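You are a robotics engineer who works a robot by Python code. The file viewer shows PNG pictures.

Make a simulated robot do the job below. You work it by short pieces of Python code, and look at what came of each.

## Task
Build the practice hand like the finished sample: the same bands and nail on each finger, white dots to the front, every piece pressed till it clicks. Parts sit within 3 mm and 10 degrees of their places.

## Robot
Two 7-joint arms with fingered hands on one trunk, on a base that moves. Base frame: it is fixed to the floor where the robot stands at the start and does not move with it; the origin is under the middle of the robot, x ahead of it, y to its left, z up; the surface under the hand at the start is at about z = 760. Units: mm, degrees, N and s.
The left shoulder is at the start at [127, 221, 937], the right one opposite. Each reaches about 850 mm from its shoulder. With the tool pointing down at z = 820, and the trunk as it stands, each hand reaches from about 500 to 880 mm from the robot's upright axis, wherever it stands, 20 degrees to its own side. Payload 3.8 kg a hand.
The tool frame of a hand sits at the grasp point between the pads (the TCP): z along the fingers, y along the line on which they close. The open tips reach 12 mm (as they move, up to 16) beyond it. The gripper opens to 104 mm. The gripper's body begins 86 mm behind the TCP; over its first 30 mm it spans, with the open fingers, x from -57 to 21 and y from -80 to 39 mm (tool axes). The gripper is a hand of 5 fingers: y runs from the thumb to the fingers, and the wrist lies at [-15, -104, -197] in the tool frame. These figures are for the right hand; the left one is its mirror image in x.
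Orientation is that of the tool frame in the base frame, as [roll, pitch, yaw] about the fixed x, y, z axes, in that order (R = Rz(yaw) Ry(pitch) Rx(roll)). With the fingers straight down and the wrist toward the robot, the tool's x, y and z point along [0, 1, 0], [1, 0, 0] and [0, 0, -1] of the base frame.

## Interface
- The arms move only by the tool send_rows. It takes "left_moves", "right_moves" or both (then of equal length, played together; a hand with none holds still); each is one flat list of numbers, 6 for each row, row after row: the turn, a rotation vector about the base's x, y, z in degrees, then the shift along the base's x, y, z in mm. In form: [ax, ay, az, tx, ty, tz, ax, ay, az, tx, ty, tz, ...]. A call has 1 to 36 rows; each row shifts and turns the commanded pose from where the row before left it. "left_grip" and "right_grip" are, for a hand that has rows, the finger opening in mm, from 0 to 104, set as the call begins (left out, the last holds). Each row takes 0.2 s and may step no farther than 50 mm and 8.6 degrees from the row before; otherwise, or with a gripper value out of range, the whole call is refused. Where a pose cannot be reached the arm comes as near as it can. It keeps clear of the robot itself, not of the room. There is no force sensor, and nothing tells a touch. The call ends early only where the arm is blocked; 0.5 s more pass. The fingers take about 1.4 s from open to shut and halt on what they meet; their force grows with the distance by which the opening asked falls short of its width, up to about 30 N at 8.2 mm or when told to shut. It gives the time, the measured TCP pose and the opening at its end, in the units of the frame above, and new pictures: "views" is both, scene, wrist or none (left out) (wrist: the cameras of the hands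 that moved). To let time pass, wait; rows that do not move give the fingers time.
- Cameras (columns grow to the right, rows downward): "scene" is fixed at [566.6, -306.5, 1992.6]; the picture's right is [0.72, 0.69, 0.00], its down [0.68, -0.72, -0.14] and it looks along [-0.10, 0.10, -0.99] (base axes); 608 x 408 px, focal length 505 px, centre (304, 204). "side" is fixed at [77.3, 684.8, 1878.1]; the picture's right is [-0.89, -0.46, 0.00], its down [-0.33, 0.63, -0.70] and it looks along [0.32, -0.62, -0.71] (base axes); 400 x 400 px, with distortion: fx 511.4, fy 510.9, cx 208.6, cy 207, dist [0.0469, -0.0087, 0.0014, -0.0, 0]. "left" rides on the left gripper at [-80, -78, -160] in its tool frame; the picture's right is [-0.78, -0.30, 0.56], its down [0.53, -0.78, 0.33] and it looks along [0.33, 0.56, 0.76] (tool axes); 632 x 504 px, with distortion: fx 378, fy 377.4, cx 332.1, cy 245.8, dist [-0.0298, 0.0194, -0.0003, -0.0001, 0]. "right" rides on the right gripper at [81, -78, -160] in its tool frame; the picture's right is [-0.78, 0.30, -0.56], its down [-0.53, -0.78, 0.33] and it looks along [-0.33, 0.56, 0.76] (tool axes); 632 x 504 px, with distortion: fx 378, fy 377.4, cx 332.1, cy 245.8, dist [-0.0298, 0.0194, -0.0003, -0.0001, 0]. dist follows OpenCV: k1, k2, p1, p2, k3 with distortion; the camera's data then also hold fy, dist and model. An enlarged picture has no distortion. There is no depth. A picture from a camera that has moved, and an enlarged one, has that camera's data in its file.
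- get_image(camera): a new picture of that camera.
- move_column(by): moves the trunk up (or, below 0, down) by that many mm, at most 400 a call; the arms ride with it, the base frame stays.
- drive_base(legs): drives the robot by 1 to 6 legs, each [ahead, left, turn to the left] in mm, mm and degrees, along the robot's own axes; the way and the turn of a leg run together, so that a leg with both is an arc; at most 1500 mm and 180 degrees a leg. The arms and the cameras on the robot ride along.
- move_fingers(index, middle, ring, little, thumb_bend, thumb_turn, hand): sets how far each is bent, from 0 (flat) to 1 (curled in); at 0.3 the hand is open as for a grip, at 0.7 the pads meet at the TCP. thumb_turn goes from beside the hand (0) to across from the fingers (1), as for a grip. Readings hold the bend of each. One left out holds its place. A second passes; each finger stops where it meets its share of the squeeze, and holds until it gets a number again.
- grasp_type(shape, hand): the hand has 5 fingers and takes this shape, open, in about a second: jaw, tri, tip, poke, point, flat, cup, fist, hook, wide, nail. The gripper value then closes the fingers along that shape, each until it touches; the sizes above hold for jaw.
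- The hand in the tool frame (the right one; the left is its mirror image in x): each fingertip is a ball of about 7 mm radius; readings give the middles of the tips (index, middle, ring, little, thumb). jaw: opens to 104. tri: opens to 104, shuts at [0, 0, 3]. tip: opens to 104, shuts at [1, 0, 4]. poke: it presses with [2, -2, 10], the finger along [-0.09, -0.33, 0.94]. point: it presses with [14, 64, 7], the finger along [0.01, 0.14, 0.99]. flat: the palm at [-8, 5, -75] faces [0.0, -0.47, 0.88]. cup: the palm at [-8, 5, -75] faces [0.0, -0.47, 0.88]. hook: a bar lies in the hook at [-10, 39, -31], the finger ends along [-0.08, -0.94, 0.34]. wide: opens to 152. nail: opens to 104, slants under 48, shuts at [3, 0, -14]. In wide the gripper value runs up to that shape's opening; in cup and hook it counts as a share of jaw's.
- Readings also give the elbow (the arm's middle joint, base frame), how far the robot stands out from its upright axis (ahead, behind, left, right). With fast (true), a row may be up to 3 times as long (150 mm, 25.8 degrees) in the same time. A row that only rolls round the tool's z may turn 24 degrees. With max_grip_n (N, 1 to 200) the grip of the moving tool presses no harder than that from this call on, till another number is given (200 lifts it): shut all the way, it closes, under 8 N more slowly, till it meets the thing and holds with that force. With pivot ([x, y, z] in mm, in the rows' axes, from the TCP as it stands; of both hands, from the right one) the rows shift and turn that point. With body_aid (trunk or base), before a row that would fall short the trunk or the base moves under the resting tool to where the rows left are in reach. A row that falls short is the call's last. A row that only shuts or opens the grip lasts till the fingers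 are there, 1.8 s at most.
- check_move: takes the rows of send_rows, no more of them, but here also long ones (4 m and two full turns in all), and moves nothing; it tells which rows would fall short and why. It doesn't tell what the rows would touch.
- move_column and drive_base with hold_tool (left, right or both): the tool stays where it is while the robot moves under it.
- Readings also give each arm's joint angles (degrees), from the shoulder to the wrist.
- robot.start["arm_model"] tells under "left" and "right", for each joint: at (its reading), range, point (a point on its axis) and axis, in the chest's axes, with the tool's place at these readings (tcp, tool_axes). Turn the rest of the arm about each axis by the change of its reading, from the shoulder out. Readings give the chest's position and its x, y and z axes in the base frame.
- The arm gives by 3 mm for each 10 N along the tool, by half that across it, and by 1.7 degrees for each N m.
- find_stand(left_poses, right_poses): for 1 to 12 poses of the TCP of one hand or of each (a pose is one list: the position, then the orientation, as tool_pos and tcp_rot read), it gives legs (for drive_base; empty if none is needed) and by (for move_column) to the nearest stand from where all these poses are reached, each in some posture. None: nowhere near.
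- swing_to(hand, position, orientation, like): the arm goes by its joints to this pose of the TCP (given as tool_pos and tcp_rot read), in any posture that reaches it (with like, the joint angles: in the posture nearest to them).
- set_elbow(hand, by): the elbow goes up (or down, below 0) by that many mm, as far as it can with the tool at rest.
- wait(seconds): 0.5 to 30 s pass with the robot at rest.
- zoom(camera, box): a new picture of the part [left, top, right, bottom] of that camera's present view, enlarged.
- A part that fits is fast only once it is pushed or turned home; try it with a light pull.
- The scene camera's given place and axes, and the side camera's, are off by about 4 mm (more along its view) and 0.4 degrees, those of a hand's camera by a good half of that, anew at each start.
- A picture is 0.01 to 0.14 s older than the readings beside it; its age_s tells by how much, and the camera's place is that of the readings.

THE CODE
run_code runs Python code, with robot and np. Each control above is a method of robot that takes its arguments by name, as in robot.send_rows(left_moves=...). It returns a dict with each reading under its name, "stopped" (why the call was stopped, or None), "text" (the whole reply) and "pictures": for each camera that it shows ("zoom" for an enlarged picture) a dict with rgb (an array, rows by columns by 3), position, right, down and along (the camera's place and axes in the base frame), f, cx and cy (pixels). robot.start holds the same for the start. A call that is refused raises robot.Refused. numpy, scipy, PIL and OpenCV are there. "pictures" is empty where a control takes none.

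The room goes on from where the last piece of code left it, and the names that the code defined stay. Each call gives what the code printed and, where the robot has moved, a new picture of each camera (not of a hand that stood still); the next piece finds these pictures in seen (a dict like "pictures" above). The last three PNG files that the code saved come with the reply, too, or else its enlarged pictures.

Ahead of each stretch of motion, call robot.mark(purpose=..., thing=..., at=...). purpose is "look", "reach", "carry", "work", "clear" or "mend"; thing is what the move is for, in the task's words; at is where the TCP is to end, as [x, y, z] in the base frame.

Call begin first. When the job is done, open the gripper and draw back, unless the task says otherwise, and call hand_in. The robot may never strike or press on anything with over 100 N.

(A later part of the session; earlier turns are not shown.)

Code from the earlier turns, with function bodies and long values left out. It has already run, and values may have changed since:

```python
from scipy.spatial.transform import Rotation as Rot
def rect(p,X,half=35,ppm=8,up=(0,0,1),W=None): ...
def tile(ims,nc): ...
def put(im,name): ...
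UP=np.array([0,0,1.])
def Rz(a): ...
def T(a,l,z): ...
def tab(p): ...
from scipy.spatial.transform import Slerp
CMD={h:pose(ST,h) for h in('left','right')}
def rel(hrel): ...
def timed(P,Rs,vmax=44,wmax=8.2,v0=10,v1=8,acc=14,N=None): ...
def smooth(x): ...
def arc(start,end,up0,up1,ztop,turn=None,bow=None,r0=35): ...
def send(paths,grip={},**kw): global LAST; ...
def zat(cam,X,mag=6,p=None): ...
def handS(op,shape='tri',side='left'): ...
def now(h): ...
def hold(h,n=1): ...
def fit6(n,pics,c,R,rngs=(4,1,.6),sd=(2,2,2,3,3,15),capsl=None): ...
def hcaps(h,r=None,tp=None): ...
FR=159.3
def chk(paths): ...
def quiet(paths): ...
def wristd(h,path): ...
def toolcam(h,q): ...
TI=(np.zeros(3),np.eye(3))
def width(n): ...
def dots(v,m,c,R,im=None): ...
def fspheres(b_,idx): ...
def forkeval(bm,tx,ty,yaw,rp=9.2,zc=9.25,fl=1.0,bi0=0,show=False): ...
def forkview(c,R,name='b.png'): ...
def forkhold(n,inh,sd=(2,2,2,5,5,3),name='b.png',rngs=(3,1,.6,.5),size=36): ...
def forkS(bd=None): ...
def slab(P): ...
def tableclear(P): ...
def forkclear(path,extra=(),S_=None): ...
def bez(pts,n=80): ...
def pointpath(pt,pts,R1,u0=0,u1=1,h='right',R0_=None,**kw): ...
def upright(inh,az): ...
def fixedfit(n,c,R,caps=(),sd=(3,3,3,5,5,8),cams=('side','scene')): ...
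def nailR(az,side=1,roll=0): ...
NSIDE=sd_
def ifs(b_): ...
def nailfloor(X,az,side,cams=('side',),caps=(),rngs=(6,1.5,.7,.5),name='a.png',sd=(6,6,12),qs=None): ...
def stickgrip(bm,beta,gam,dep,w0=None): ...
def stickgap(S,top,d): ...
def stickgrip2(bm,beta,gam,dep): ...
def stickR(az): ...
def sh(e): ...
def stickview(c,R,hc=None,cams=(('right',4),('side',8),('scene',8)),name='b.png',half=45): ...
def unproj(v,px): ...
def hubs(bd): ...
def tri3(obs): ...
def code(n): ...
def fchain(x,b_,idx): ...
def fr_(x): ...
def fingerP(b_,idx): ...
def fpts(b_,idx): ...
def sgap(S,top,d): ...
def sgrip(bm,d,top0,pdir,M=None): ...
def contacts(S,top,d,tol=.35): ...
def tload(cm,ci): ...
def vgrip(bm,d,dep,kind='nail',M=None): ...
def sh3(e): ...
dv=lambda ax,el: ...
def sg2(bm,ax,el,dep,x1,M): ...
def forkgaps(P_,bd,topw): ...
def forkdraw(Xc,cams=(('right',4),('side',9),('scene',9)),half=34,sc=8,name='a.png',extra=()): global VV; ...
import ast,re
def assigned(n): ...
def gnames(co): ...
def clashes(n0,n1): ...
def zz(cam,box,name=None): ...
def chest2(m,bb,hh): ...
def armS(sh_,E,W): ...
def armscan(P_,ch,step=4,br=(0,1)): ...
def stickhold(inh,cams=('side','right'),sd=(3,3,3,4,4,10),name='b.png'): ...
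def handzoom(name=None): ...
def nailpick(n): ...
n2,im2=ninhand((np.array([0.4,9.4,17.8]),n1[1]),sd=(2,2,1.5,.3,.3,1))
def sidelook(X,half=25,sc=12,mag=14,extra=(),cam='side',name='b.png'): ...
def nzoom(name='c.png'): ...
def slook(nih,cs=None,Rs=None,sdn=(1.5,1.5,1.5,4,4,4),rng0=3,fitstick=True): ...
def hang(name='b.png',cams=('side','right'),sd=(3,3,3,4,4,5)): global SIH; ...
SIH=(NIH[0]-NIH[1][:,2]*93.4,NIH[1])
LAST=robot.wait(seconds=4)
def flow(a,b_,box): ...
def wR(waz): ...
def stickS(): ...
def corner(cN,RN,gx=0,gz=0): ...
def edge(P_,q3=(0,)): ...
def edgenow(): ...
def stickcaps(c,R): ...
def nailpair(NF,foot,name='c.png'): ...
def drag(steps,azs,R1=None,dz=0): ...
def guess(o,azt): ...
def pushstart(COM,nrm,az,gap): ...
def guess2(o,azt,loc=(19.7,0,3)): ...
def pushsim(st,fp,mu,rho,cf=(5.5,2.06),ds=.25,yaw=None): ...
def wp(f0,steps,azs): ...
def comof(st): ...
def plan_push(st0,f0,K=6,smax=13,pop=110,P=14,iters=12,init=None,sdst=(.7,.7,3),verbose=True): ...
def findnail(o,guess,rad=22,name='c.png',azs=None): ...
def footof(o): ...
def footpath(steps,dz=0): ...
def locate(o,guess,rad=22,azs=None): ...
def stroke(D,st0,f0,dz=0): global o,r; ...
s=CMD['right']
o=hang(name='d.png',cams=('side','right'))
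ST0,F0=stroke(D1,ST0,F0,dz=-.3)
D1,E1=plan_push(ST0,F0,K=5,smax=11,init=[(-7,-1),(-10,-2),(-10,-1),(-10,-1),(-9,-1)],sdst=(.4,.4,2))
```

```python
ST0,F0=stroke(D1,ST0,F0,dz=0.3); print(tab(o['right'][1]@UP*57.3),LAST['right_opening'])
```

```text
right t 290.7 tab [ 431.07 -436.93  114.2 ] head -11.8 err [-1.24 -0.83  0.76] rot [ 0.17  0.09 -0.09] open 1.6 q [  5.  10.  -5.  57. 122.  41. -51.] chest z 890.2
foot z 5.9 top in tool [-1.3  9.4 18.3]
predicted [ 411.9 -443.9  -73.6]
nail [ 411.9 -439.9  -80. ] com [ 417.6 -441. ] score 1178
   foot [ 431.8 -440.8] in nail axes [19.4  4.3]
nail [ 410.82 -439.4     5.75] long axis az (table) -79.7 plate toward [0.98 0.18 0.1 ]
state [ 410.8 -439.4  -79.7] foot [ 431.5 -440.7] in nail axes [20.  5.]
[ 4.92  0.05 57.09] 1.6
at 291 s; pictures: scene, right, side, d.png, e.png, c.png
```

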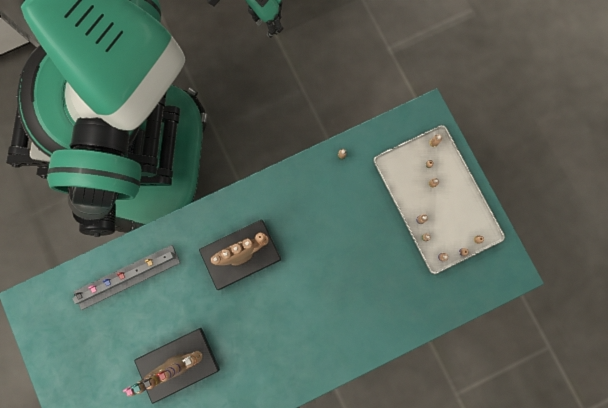

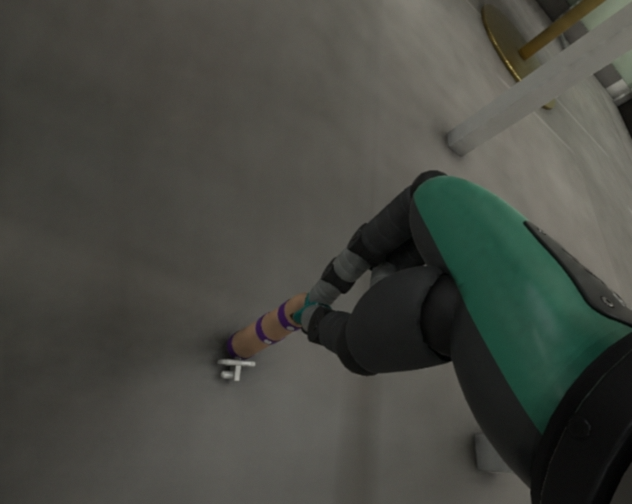

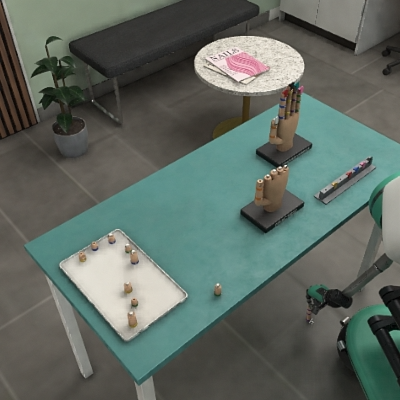

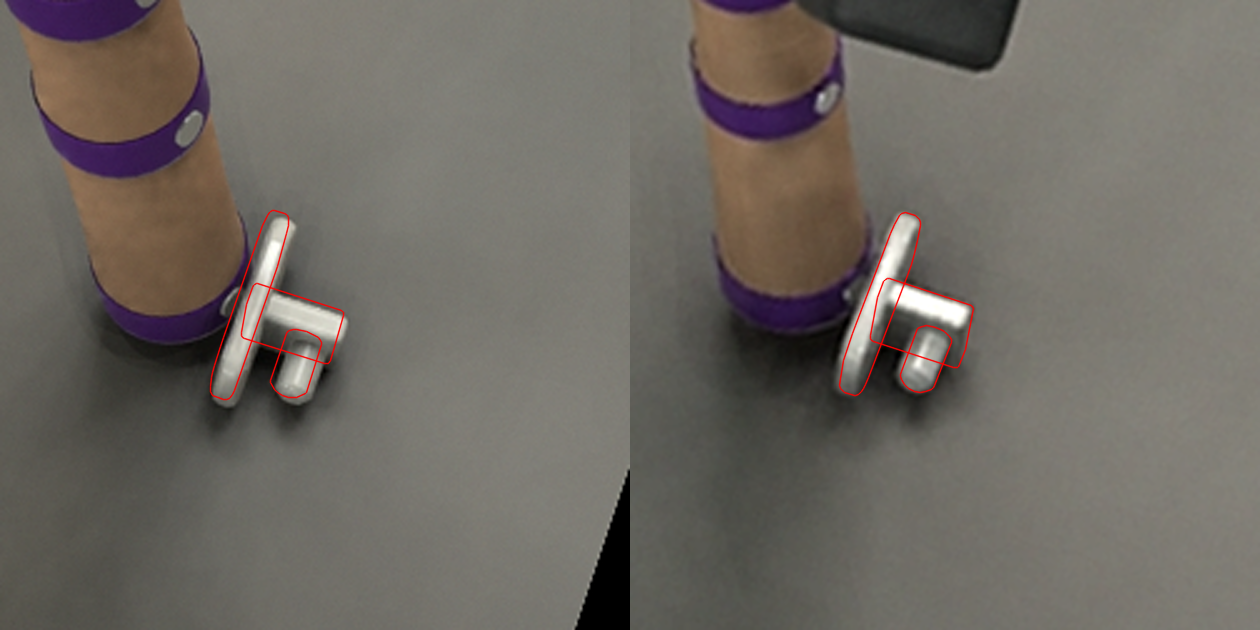

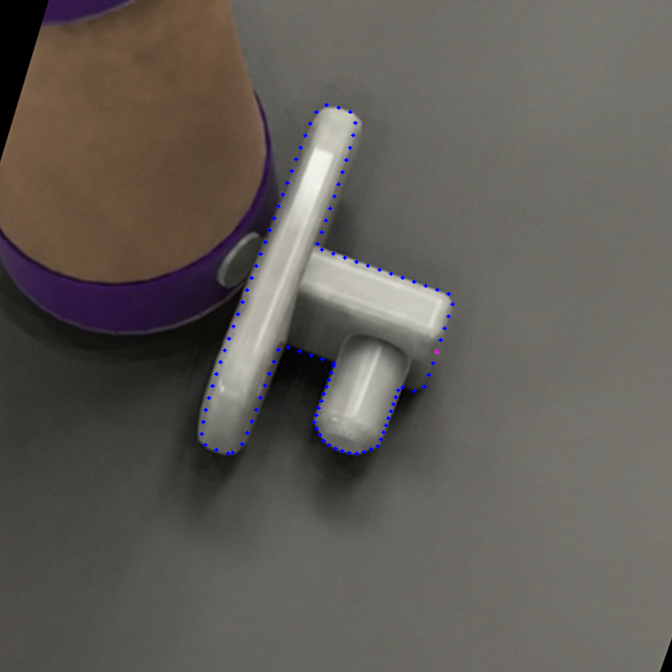

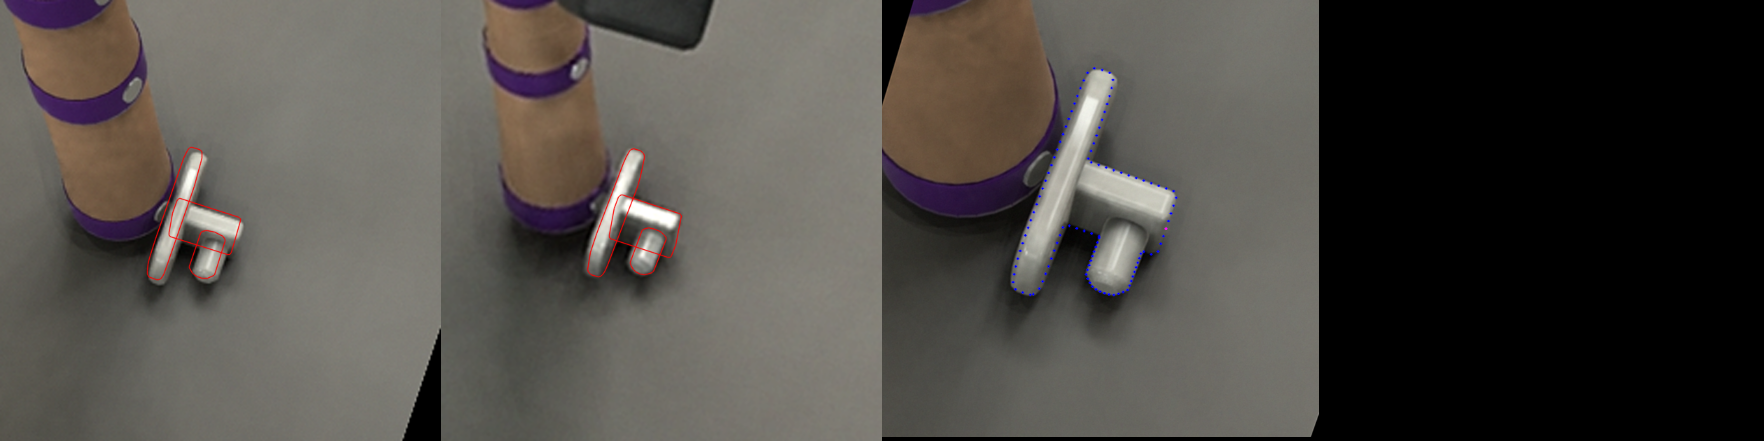

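```python
s=CMD['right']; axs=o['right'][1]@UP+o['side'][1]@UP; axs/=np.linalg.norm(axs); FOOT=SIH[0].copy(); Rc=Rot.from_rotvec(np.cross(axs,UP)).as_matrix(); f0=s[0]+s[1]@FOOT; R2=Rc@s[1]
zf=.7*o['right'][0][2]+.3*o['side'][0][2]; print(zf,o['side'][0][2])
e=(f0+T(1,0,-zf+.2)-R2@FOOT,R2); path=[(e[0]+UP*3,R2),(e[0]+UP*.8,R2),e]; assert chk({'right':path})
robot.mark(purpose='mend',thing='purple finger (stand it to take a firmer grip)',at=[float(x) for x in e[0]])
r=send({'right':path}); o=hang(name='d.png',cams=('side','right'))
```

```text
5.93454051378496 5.994208044151998
right t 292.2 tab [ 423.5  -437.55  109.4 ] head -12.1 err [-0.11 -1.24  2.3 ] rot [-0.03 -0.17 -0.29] open 2.0 q [  8.   8.  -7.  50. 110.  45. -38.] chest z 890.3
stick foot [ 433.86 -442.35    0.29] axis [ 0.15  0.33 57.3 ] dot rel 169.2 sd [1.   1.29 2.48 0.14 0.16 1.14]
    side foot in tool [ -1.3  -6.4 110.5] top [-1.8  8.9 18.3] L 323.1
stick foot [ 434.74 -442.      0.74] axis [ 0.02  0.23 57.3 ] dot rel 171.1 sd [0.24 0.19 0.62 0.08 0.1  0.37]
    right foot in tool [ -0.7  -5.6 110.1] top [-1.5  9.5 18. ] L 323.1
at 292 s; pictures: scene, right, side, d.png, a.png
```

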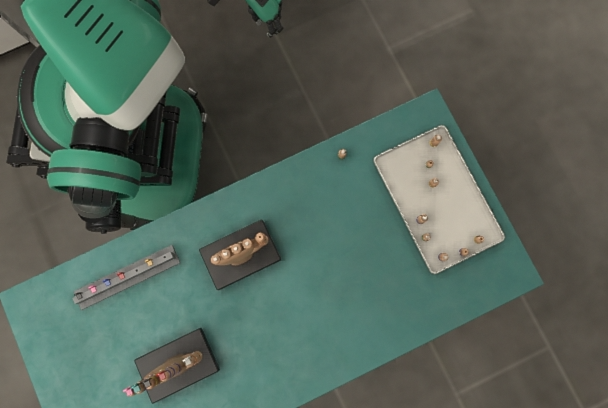

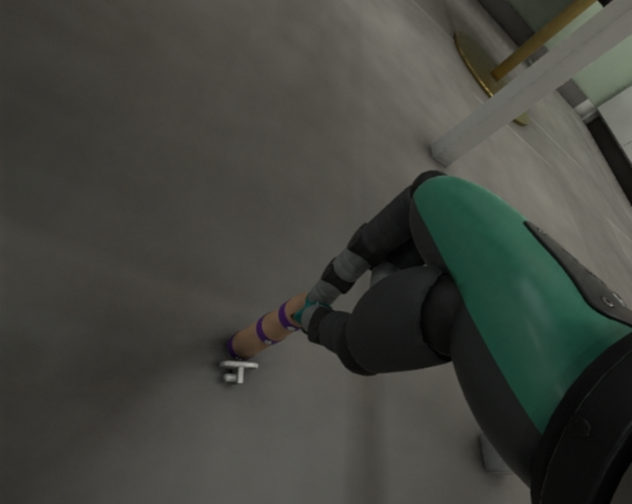

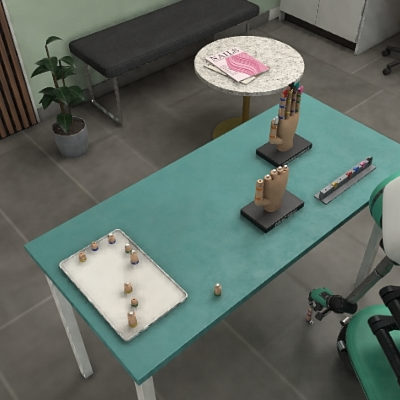

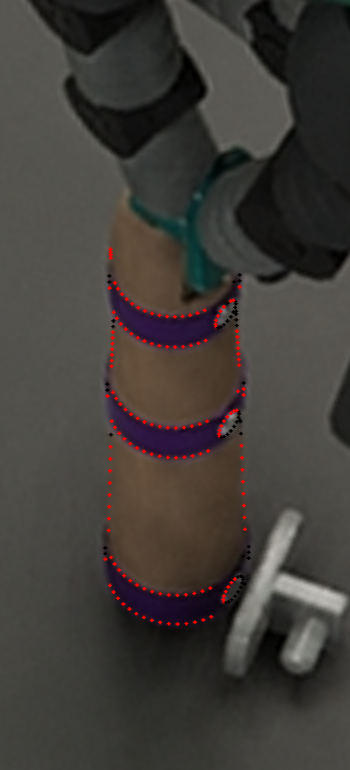

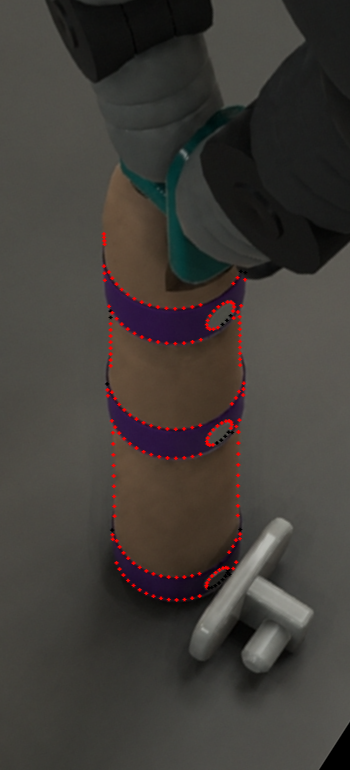

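```python
cF=(o['right'][0]*.6+o['side'][0]*.4)*[1,1,0]; dotF=171+FR-180; p,Rt=now('right'); errR=p-CMD['right'][0]-UP*1.5; print(tab(errR))
cFr=o['right'][0]*[1,1,0]+UP*.5   # foot in the readings' frame
Rg=rel(65); pg=cFr+UP*(69.2+12.6)-Rg@[.5,-.3,0]-errR
s=(CMD['right'][0]+UP*1.6,CMD['right'][1]); t=np.linspace(0,1,80); uz=smooth((t-.35)/.65); uxy=smooth(t/.4)
P_=np.c_[s[0][:2]+uxy[:,None]*(pg-s[0])[:2],s[0][2]+6*np.sin(np.pi*np.minimum(t/.6,1))+uz*(pg-s[0])[2]]
path=timed(P_,Slerp([0,1],Rot.from_matrix([s[1],Rg]))(smooth(t/.85)*.5+np.minimum(t/.85,1)*.5).as_matrix(),v0=10,v1=5)
SP=np.array([[*(cFr+UP*z),9] for z in np.arange(60,86,3)]+[[*(cFr+UP*93.4+Rz(dotF)@np.array(x)),r_] for x,r_ in [([8.3,y,z],2) for y in(-5,0,5) for z in(-9,-4,0,4,8,12,14.5)]+[([x,y,2],2.5) for x in(-2.5,3) for y in(-3.5,3.5)]])
H=handS(36,'tip','right'); print([round(float((np.linalg.norm((H[:,:3]@R_.T+p_+errR)[:,None]-SP[None,:,:3],axis=2)-H[:,3:]-SP[:,3]).min()),1) for p_,R_ in path],wristd('right',path).round())
print(quiet({'right':[s]+path}))
```

```text
[-0.51 -1.04  1.7 ]
[10.1, 12.9, 11.6, 7.7, 5.6, 5.2, 5.6, 6.3, 7.3, 8.2, 8.4, 6.7, 2.6] [584. 581. 579. 578. 579. 582. 588. 596. 604. 611. 618. 622. 627.]
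right hand would fall short: row 14 (row 14: the arm is stretched; short by 3.0 mm and 1.0 degrees; no clear posture reaches the last pose from here; with body_aid the robot looks for a place from which the rows are in reach)
right fingertips at the last pose, as now bent (base frame): [[256.0, -560.0, 77.0], [254.0, -575.0, 138.0], [264.0, -589.0, 145.0], [272.0, -597.0, 150.0], [247.0, -570.0, 79.0]]
at 292 s; pictures: scene, side
```

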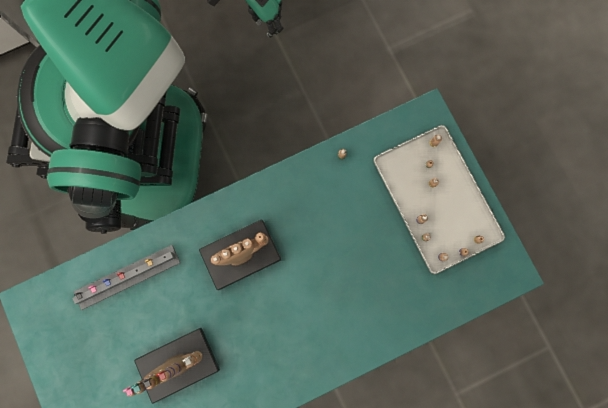

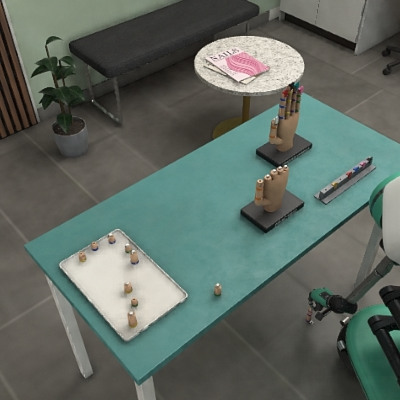

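```python
for hk in(44,48,52,56):
    Rg=rel(hk); pg=cFr+UP*(69.2+10.5+3.3)-Rg@[0,1.25,0]-errR
    H=handS(width('pT'),'tri','right'); NPs=SP[SP[:,3]<5]; print(hk,wristd('right',[(pg,Rg)]).round(1),round(float((np.linalg.norm((H[:,:3]@Rg.T+pg+errR)[:,None]-NPs[None,:,:3],axis=2)-H[:,3:]-NPs[:,3]).min()),1))
print(width('pT'))
```

```text
44 [614.5] -1.3
48 [616.5] -0.7
52 [618.6] -0.2
56 [620.8] 0.4
13.867026979482915
at 292 s; pictures: none, as the robot has not moved
```

```python
Rg=rel(58); ax_=Rg[:,1]; Rg=Rot.from_rotvec(ax_*np.radians(4)).as_matrix()@Rg
if wristd('right',[(cFr+UP*83,Rg)])[0]>wristd('right',[(cFr+UP*83,rel(58))])[0]: Rg=Rot.from_rotvec(-ax_*np.radians(4)).as_matrix()@rel(58)
pg=cFr+UP*(69.2+10.3)-Rg@[0,1.25,3.3]-errR; print(wristd('right',[(pg,Rg)]))
s=(CMD['right'][0]+UP*1.6,CMD['right'][1]); t=np.linspace(0,1,80); uz=smooth((t-.3)/.7); uxy=smooth(t/.4)
P_=np.c_[s[0][:2]+uxy[:,None]*(pg-s[0])[:2],s[0][2]+4*np.sin(np.pi*np.minimum(t/.6,1))+uz*(pg-s[0])[2]]
path=timed(P_,Slerp([0,1],Rot.from_matrix([s[1],Rg]))(smooth(t/.85)*.5+np.minimum(t/.85,1)*.5).as_matrix(),v0=10,v1=5)
H=handS(34,'tri','right'); print([round(float((np.linalg.norm((H[:,:3]@R_.T+p_+errR)[:,None]-SP[None,:,:3],axis=2)-H[:,3:]-SP[:,3]).min()),1) for p_,R_ in path],wristd('right',path).round())
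assert chk({'right':[s]+path})
r=send({'right':[s]})
r=send({'right':hold('right')},{'right':24},max_grip_n=9)
o=hang(name='d.png',cams=('side','right'))
```

```text
[617.43]
[9.4, 12.2, 10.4, 7.0, 5.7, 5.9, 6.5, 7.1, 7.8, 8.1, 8.1, 8.1] [585. 583. 581. 580. 582. 586. 592. 599. 604. 609. 613. 617.]
right t 293.0 tab [ 423.32 -437.62  109.7 ] head -12.1 err [-0.29 -1.31  1.  ] rot [-0.2  -0.03 -0.29] open 2.0 q [  7.   8.  -7.  51. 111.  45. -39.] chest z 890.1
right t 294.7 tab [ 423.06 -437.5   109.6 ] head -12.1 err [-0.55 -1.19  0.9 ] rot [-0.18  0.07 -0.29] open 24.0 q [  7.   8.  -7.  51. 111.  45. -39.] chest z 890.2
stick foot [ 432.97 -442.65    1.17] axis [ 0.    0.17 57.3 ] dot rel 170.9 sd [1.01 1.29 2.47 0.14 0.15 1.14]
    side foot in tool [ -1.6  -6.4 109.8] top [-2.5  8.5 17.6] L 322.5
stick foot [ 434.27 -442.83    0.65] axis [-0.14 -0.01 57.3 ] dot rel 171.5 sd [0.24 0.19 0.61 0.08 0.1  0.37]
    right foot in tool [ -1.4  -5.2 110.5] top [-2.7  9.5 18.3] L 323.6
at 295 s; pictures: scene, right, side, d.png, a.png
```

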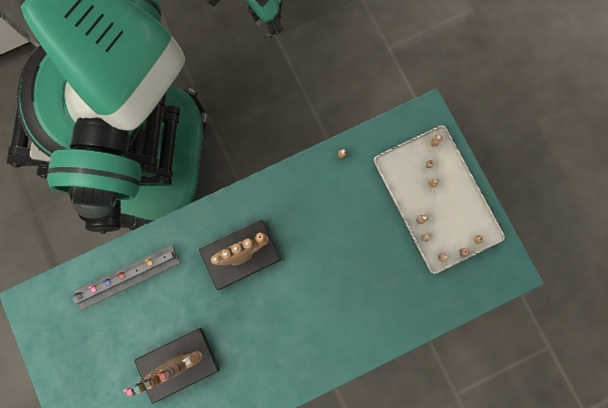

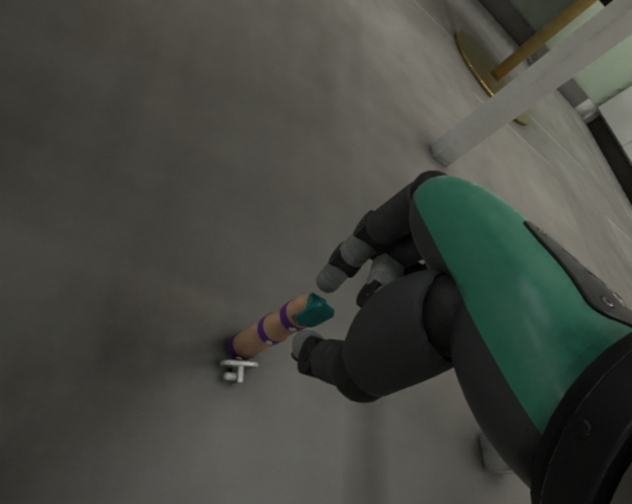

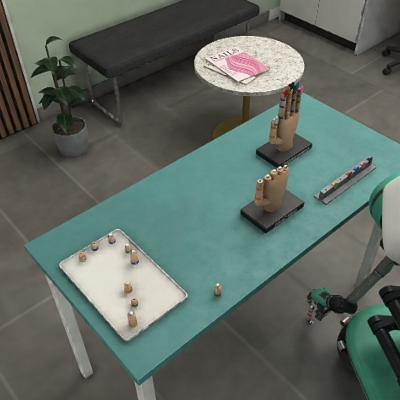

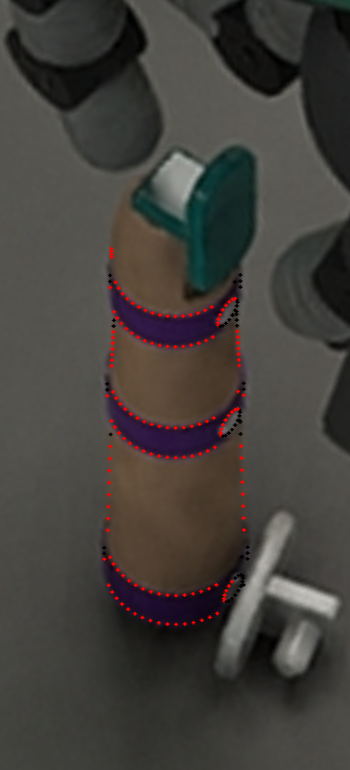

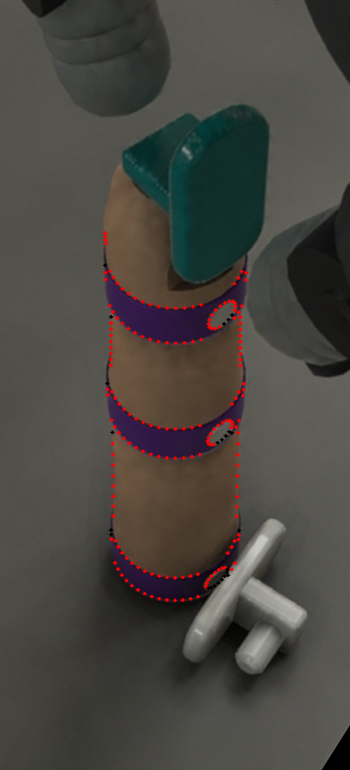

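```python
cFr=o['right'][0]*[1,1,0]+UP*.5; pg=cFr+UP*(69.2+10.3)-Rg@[0,1.25,3.3]-errR; hov=(pg+UP*50,Rg); print(tab(hov[0]-CMD['right'][0]))
path=timed(*arc(CMD['right'],hov,10,0,hov[0][2],r0=8),v0=10,v1=10); assert chk({'right':path})
robot.mark(purpose='reach',thing='purple finger (grip it by its tip piece)',at=[float(x) for x in pg])
r=send({'right':path}); LAST=robot.grasp_type(shape='tri',hand='right')
r=send({'right':[(pg+UP*z,Rg) for z in(46,40,33,27,23,20)]},{'right':32},max_grip_n=30)
p,Rt=now('right'); cT=cFr+UP*69.2; i0=(Rt.T@(cT-p),Rt.T@Rz(dotF)); print(i0[0],LAST['right_opening'])
def tipinhand(inh,sd=(2,2,1,.2,.2,3),rngs=(4,1,.6)):
    p,R=now('right'); q=zat('right',p+R@(inh[0]+inh[1]@UP*14),mag=4.5); n0=inh[0]+inh[1]@UP*24.2
    nc=[(n0+inh[1]@np.array(x),r_) for x,r_ in [([8.3,y,z],3.8) for y in(-4,0,4) for z in(-8,-4,0,4,8,12)]+[([x,y,2],4.5) for x in(-2,3) for y in(-3,3)]]
    c,Rr_,x,s,ms=fit6('pT',[toolcam('right',q)],inh[0],inh[1],rngs,sd,hcaps('right',tp=TI)+nc); v=rect(ms[0]['p'],c+Rr_@UP*18,32,10,up=(0,0,-1),W=26)
    print('pT in hand',c,'axis',Rr_@UP,'change',x,np.array(LAST['right_fingertips'])[[0,1,4]].tolist()); return (c,Rr_),np.clip(dots(v,ms[0],c,Rr_)*1.7,0,255).astype(np.uint8)
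i1,im1=tipinhand(i0); put(im1,'a.png')
```

```text
[10.32 -6.41 22.89]
right t 297.6 tab [ 432.79 -443.45  133.  ] head 57.6 err [-1.15 -0.73  1.41] rot [ 0.06 -0.28 -0.39] open 24.0 q [  3.  40. -38.  59.  74.  23. -22.] chest z 890.4
right t 300.3 tab [ 433.52 -442.85  100.8 ] head 57.5 err [-0.41 -0.13 -0.79] rot [ 0.25 -0.16 -0.48] open 30.9 q [ 13.  35. -47.  44.  66.  27. -10.] chest z 890.4
[ 1.87  1.41 32.97] 30.9
pT in hand [ 3.04  1.17 33.29] axis [-0.07  0.01 -1.  ] change [ 1.15 -0.24 -0.41  0.03  0.02  0.79] [[7.5, 21.6, 3.3], [-9.1, 22.1, 3.4], [0.6, -18.2, 1.7]]
at 300 s; pictures: scene, right, side, a.png
```

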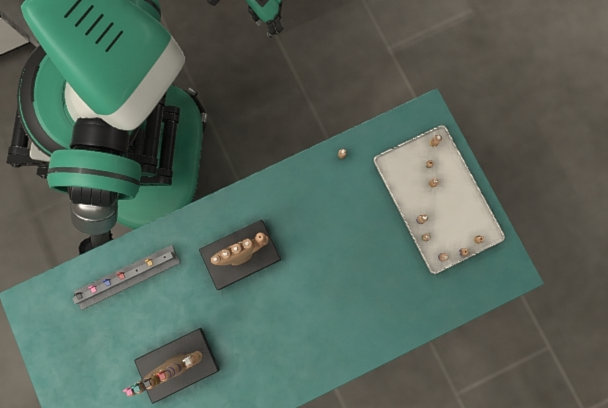

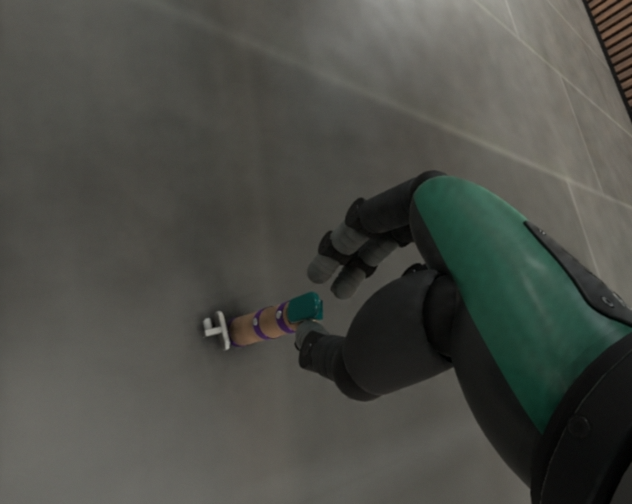

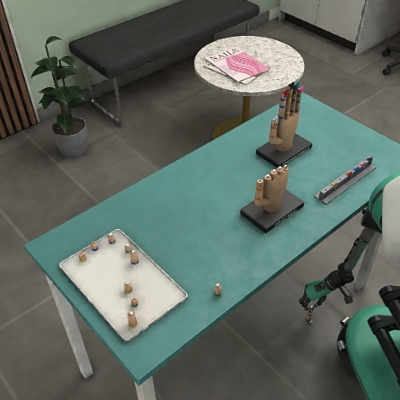

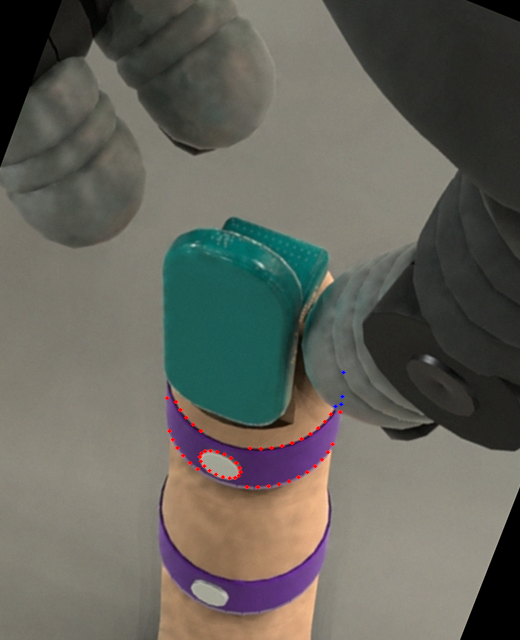

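```python
edgenow()
dl=Rt@(i1[0]-np.array([.4,1.3,13.8])); print(tab(dl)); s=CMD['right']
path=[(s[0]+np.r_[dl[:2]*u,dl[2]*w],s[1]) for u,w in((.7,.25),(1,.6),(1,.87),(1,1))]; assert chk({'right':path}); print(edge(path[-1],(-60,-47,-30)))
assert edge(path[-1],(-55,))[0]>12
r=send({'right':path}); edgenow()
i2,im2=tipinhand((np.array([.4,1.3,13.8]),i1[1])); put(im2,'a.png')
```

```text
elbow [ 337. -556.  627.] edge clearance 17
[ -1.04   0.67 -19.63]
Traceback (most recent call last):
  File "code286", line 3, in <module>
    path=[(s[0]+np.r_[dl[:2]*u,dl[2]*w],s[1]) for u,w in((.7,.25),(1,.6),(1,.87),(1,1))]; assert chk({'right':path}); print(edge(path[-1],(-60,-47,-30)))
                                                                                                                            ~~~~^^^^^^^^^^^^^^^^^^^^^^^^
  File "code256", line 11, in edge
    Q,E,Ec=aik('right',*P_,CHS); W=P_[0]+P_[1]@WT['right']; sh_=CHS[0]+CHS[1]@[39.6,-221.1,0]
           ~~~^^^^^^^^^^^^^^^^^
  File "code12", line 19, in aik
    q4=np.arccos(c)+b0; R4=rodr([0,-1,0],q4); Wq=E0+R4@F0
                                                    ~~^~~
ValueError: matmul: Input operand 1 has a mismatch in its core dimension 0, with gufunc signature (n?,k),(k,m?)->(n?,m?) (size 2 is different from 3)
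at 300 s; pictures: scene, side
```

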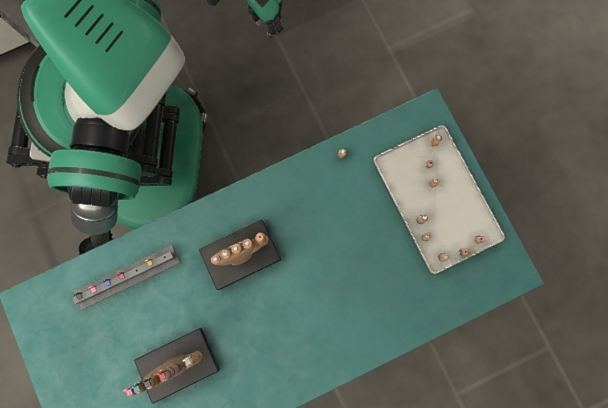

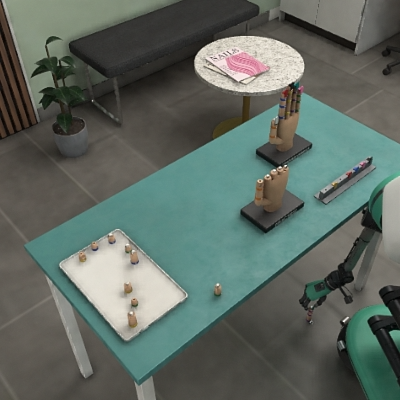

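```python
print(clashes(209,288))
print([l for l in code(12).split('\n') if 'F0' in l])
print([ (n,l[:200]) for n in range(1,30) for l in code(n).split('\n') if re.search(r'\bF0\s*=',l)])
```

```text
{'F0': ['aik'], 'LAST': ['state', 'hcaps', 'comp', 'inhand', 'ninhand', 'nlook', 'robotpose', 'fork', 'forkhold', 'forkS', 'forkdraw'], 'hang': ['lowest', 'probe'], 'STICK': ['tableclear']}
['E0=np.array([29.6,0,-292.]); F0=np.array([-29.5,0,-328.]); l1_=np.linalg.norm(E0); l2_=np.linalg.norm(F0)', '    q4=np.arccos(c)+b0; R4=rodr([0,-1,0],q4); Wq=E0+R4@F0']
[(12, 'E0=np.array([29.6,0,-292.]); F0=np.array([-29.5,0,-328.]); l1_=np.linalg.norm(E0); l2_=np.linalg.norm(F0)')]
at 300 s; pictures: none, as the robot has not moved
```

```python
FT0=F0; F0=np.array([-29.5,0,-328.])
print(edge(path[-1],(-70,-55,-47,-30)))
assert edge(path[-1],(-60,))[0]>12
r=send({'right':path}); edgenow()
i2,im2=tipinhand((np.array([.4,1.3,13.8]),i1[1])); put(im2,'a.png')
```

```text
[27, 32, 34, 41]
right t 301.4 tab [ 433.94 -442.26   82.5 ] head 57.7 err [ 1.05 -0.21  0.54] rot [ 0.2  -0.24 -0.28] open 30.9 q [ 20.  28. -54.  28.  59.  32.   2.] chest z 890.4
elbow [ 319. -518.  605.] edge clearance 33
pT in hand [ 0.51  0.33 14.22] axis [-0.07  0.01 -1.  ] change [ 0.46  0.85 -0.43  0.    0.03  0.21] [[9.2, 23.5, 4.3], [-8.4, 23.7, 4.2], [0.0, -23.8, 2.5]]
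at 301 s; pictures: scene, right, side, a.png
```

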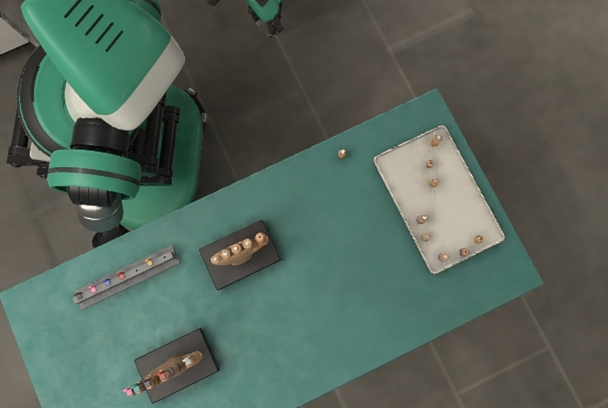

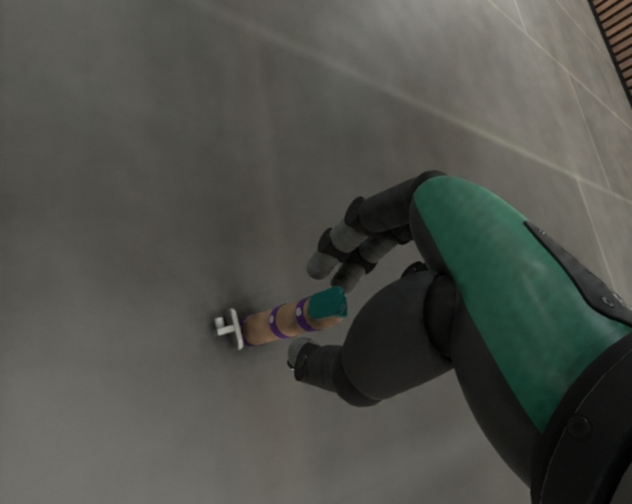

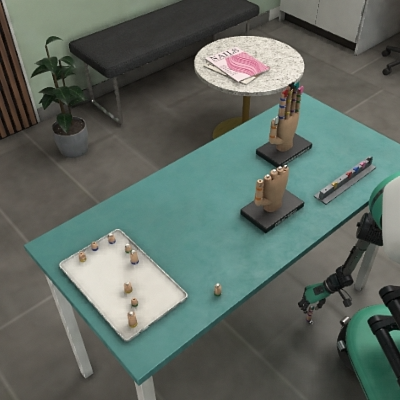

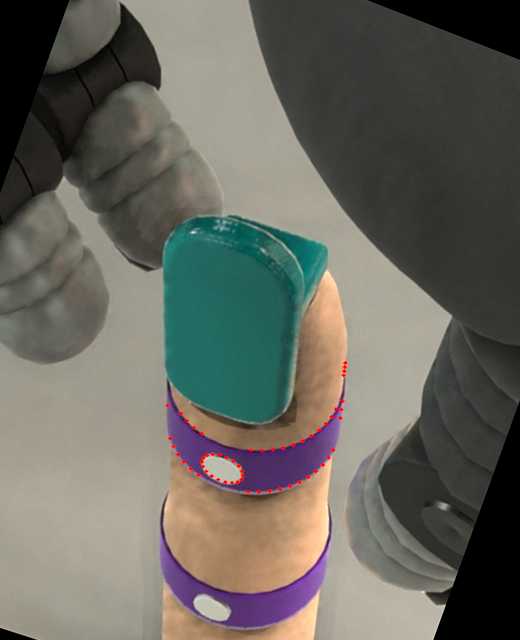

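```python
r=send({'right':hold('right')},{'right':width('pT')-8},max_grip_n=7)
i3,im3=tipinhand(i2,sd=(2,2,.5,3,3,8))
s=CMD['right']; r=send({'right':[s,(s[0]+UP*2,s[1]),(s[0]+UP*4,s[1])]})
i4,im4=tipinhand(i3,sd=(2,2,1.5,3,3,8)); SIH=(i4[0]-i4[1]@UP*69.2,i4[1])
o=hang(name='d.png',cams=('side','right')); ST0,FT0=locate(o,ST0[:2],10); put(tile([im3,im4],2),'a.png')
```

```text
right t 302.5 tab [ 433.84 -442.84   82.4 ] head 57.6 err [ 0.94 -0.78  0.44] rot [ 0.2  -0.24 -0.38] open 14.2 q [ 20.  28. -54.  28.  59.  32.   2.] chest z 890.4
pT in hand [-0.2   3.54 14.2 ] axis [-0.01  0.02 -1.  ] change [-1.96 -2.64  0.1   2.02  2.71 -4.04] [[7.9, 13.9, 3.2], [-8.6, 12.8, 2.3], [0.2, -12.5, 3.2]]
right t 303.5 tab [ 431.6  -442.29   86.9 ] head 57.6 err [-1.29 -0.24  0.94] rot [ 0.12 -0.19 -0.39] open 14.1 q [ 18.  30. -52.  32.  61.  30.  -1.] chest z 890.4
pT in hand [-0.2   3.43 14.31] axis [-0.02  0.03 -1.  ] change [ 0.03  0.1  -0.12  0.67 -0.38 -0.19] [[8.2, 14.2, 4.0], [-8.6, 12.8, 2.3], [0.2, -12.5, 3.2]]
stick foot [ 436.58 -445.67    4.27] axis [-1.64  2.39 57.23] dot rel 165.5 sd [0.98 1.14 2.58 0.21 0.18 1.13]
    side foot in tool [ 1.   0.3 83.3] top [ -1.6   2.6 -10. ] L 299.8
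stick foot [ 435.46 -444.57    6.29] axis [-1.78  2.5  57.22] dot rel 166.8 sd [0.29 0.15 0.75 0.09 0.12 0.33]
    right foot in tool [ 2.4  0.6 81.2] top [  0.1   3.  -12.1] L 298.0
nail [ 410.8 -439.4  -80. ] com [ 416.6 -440.5] score 1535
   foot [ 435.8 -444.9] in nail axes [23.5  9.8]
nail [ 409.95 -439.7     5.75] long axis az (table) -80.2 plate toward [0.98 0.17 0.1 ]
state [ 410.  -439.7  -80.2] foot [ 435.5 -444.6] in nail axes [24.2  9.2]
at 304 s; pictures: scene, right, side, e.png, c.png, a.png
```

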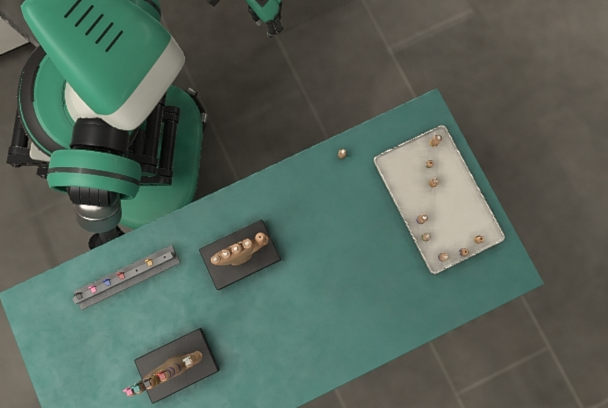

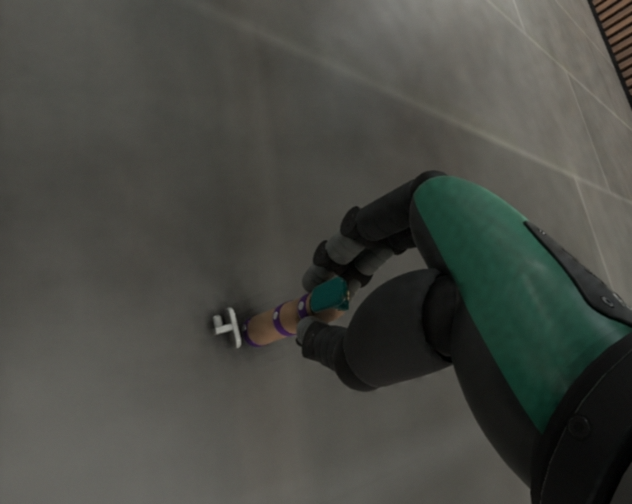

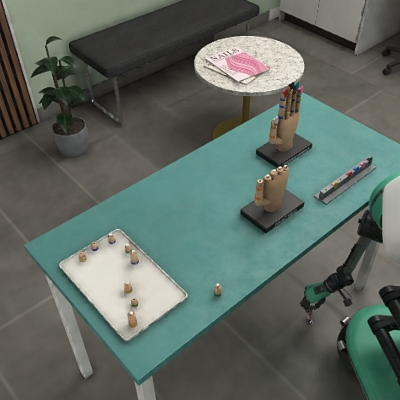

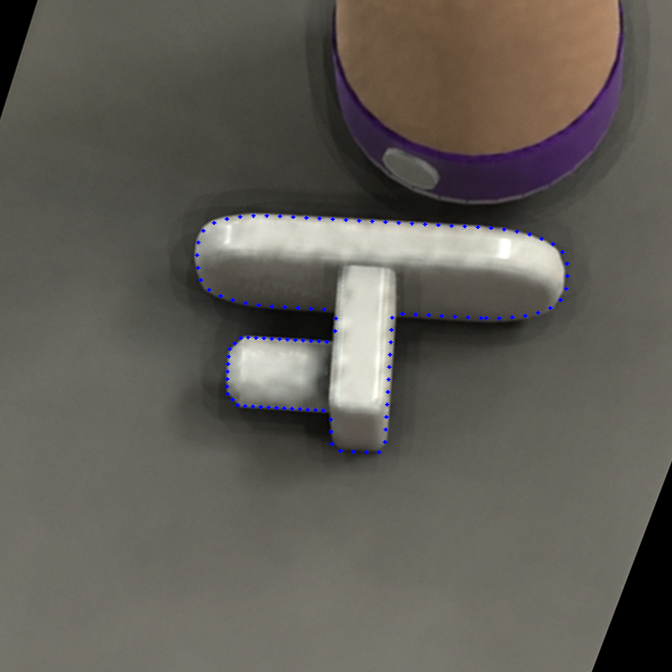

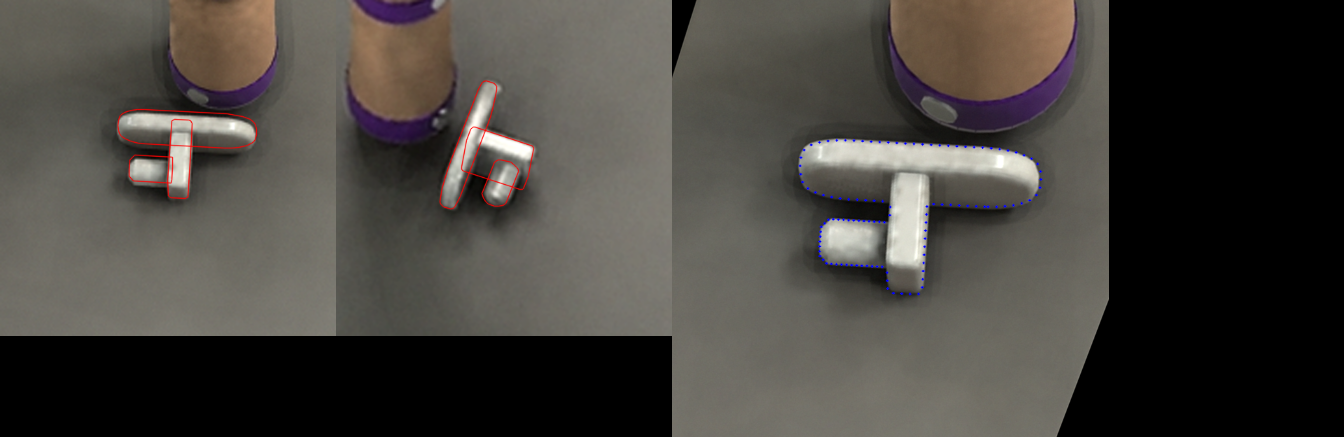

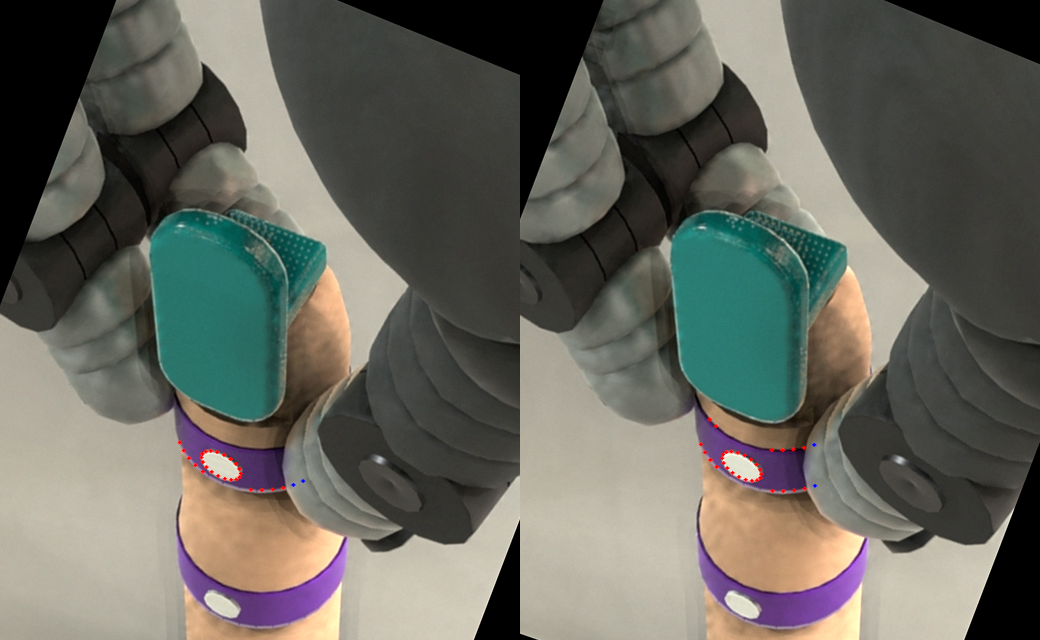

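```python
FOOT=SIH[0].copy(); Rn=nailR(ST0[2]+FR-180,NSIDE,0); d1=tab(Rn@[-2.2,0,-5.6])[:2]
s=CMD['right']; f0=s[0]+s[1]@FOOT; R2=Rz(5)@s[1]; D1=np.array([d1*.6,d1*.4,(-6,-.6),(-8,-.7),(-5,-.4)]); W=np.cumsum(D1,0)
path=[(f0+T(w[0],w[1],-min(1,(i+1)/2)*1.2)-R_@FOOT,R_) for i,w in enumerate(W) for R_ in [Rz(5*min(1,(i+1)/2))@s[1]]]; print(wristd('right',path).round()); assert chk({'right':path})
robot.mark(purpose='mend',thing='white nail (draw it out from under the table)',at=[float(x) for x in path[-1][0]])
r=send({'right':path}); edgenow(); o=hang(name='d.png',cams=('side','right')); ST0,FT0=locate(o,ST0[:2]+[-17,-1],14)
```

```text
[614. 615. 614. 612. 611.]
right t 304.9 tab [ 409.35 -440.55   86.  ] head 62.9 err [-1.33 -1.66  1.24] rot [ 0.09 -0.27 -0.09] open 13.8 q [ 17.  30. -53.  34.  58.  31.  -4.] chest z 890.4
elbow [ 322. -533.  610.] edge clearance 31
stick foot [ 412.94 -441.54    5.16] axis [-1.78  2.73 57.21] dot rel 171.4 sd [0.88 1.24 2.57 0.23 0.2  1.68]
    side foot in tool [ 1.9  0.2 80.8] top [ -0.3   3.2 -12.5] L 297.5
stick foot [ 412.82 -441.14    4.63] axis [-2.07  2.62 57.2 ] dot rel 172.7 sd [0.3  0.15 0.79 0.1  0.13 0.37]
    right foot in tool [ 2.2  0.4 81.3] top [  0.3   3.2 -12. ] L 298.1
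nail [ 393.5 -442.7  -76. ] com [ 399.3 -443.4] score 888
   foot [ 412.9 -441.3] in nail axes [19.1  3.3]
nail [ 392.61 -442.51    5.75] long axis az (table) -75.8 plate toward [0.96 0.24 0.1 ]
state [ 392.6 -442.5  -75.8] foot [ 412.8 -441.1] in nail axes [19.8  3.6]
at 305 s; pictures: scene, right, side, d.png, e.png, c.png
```

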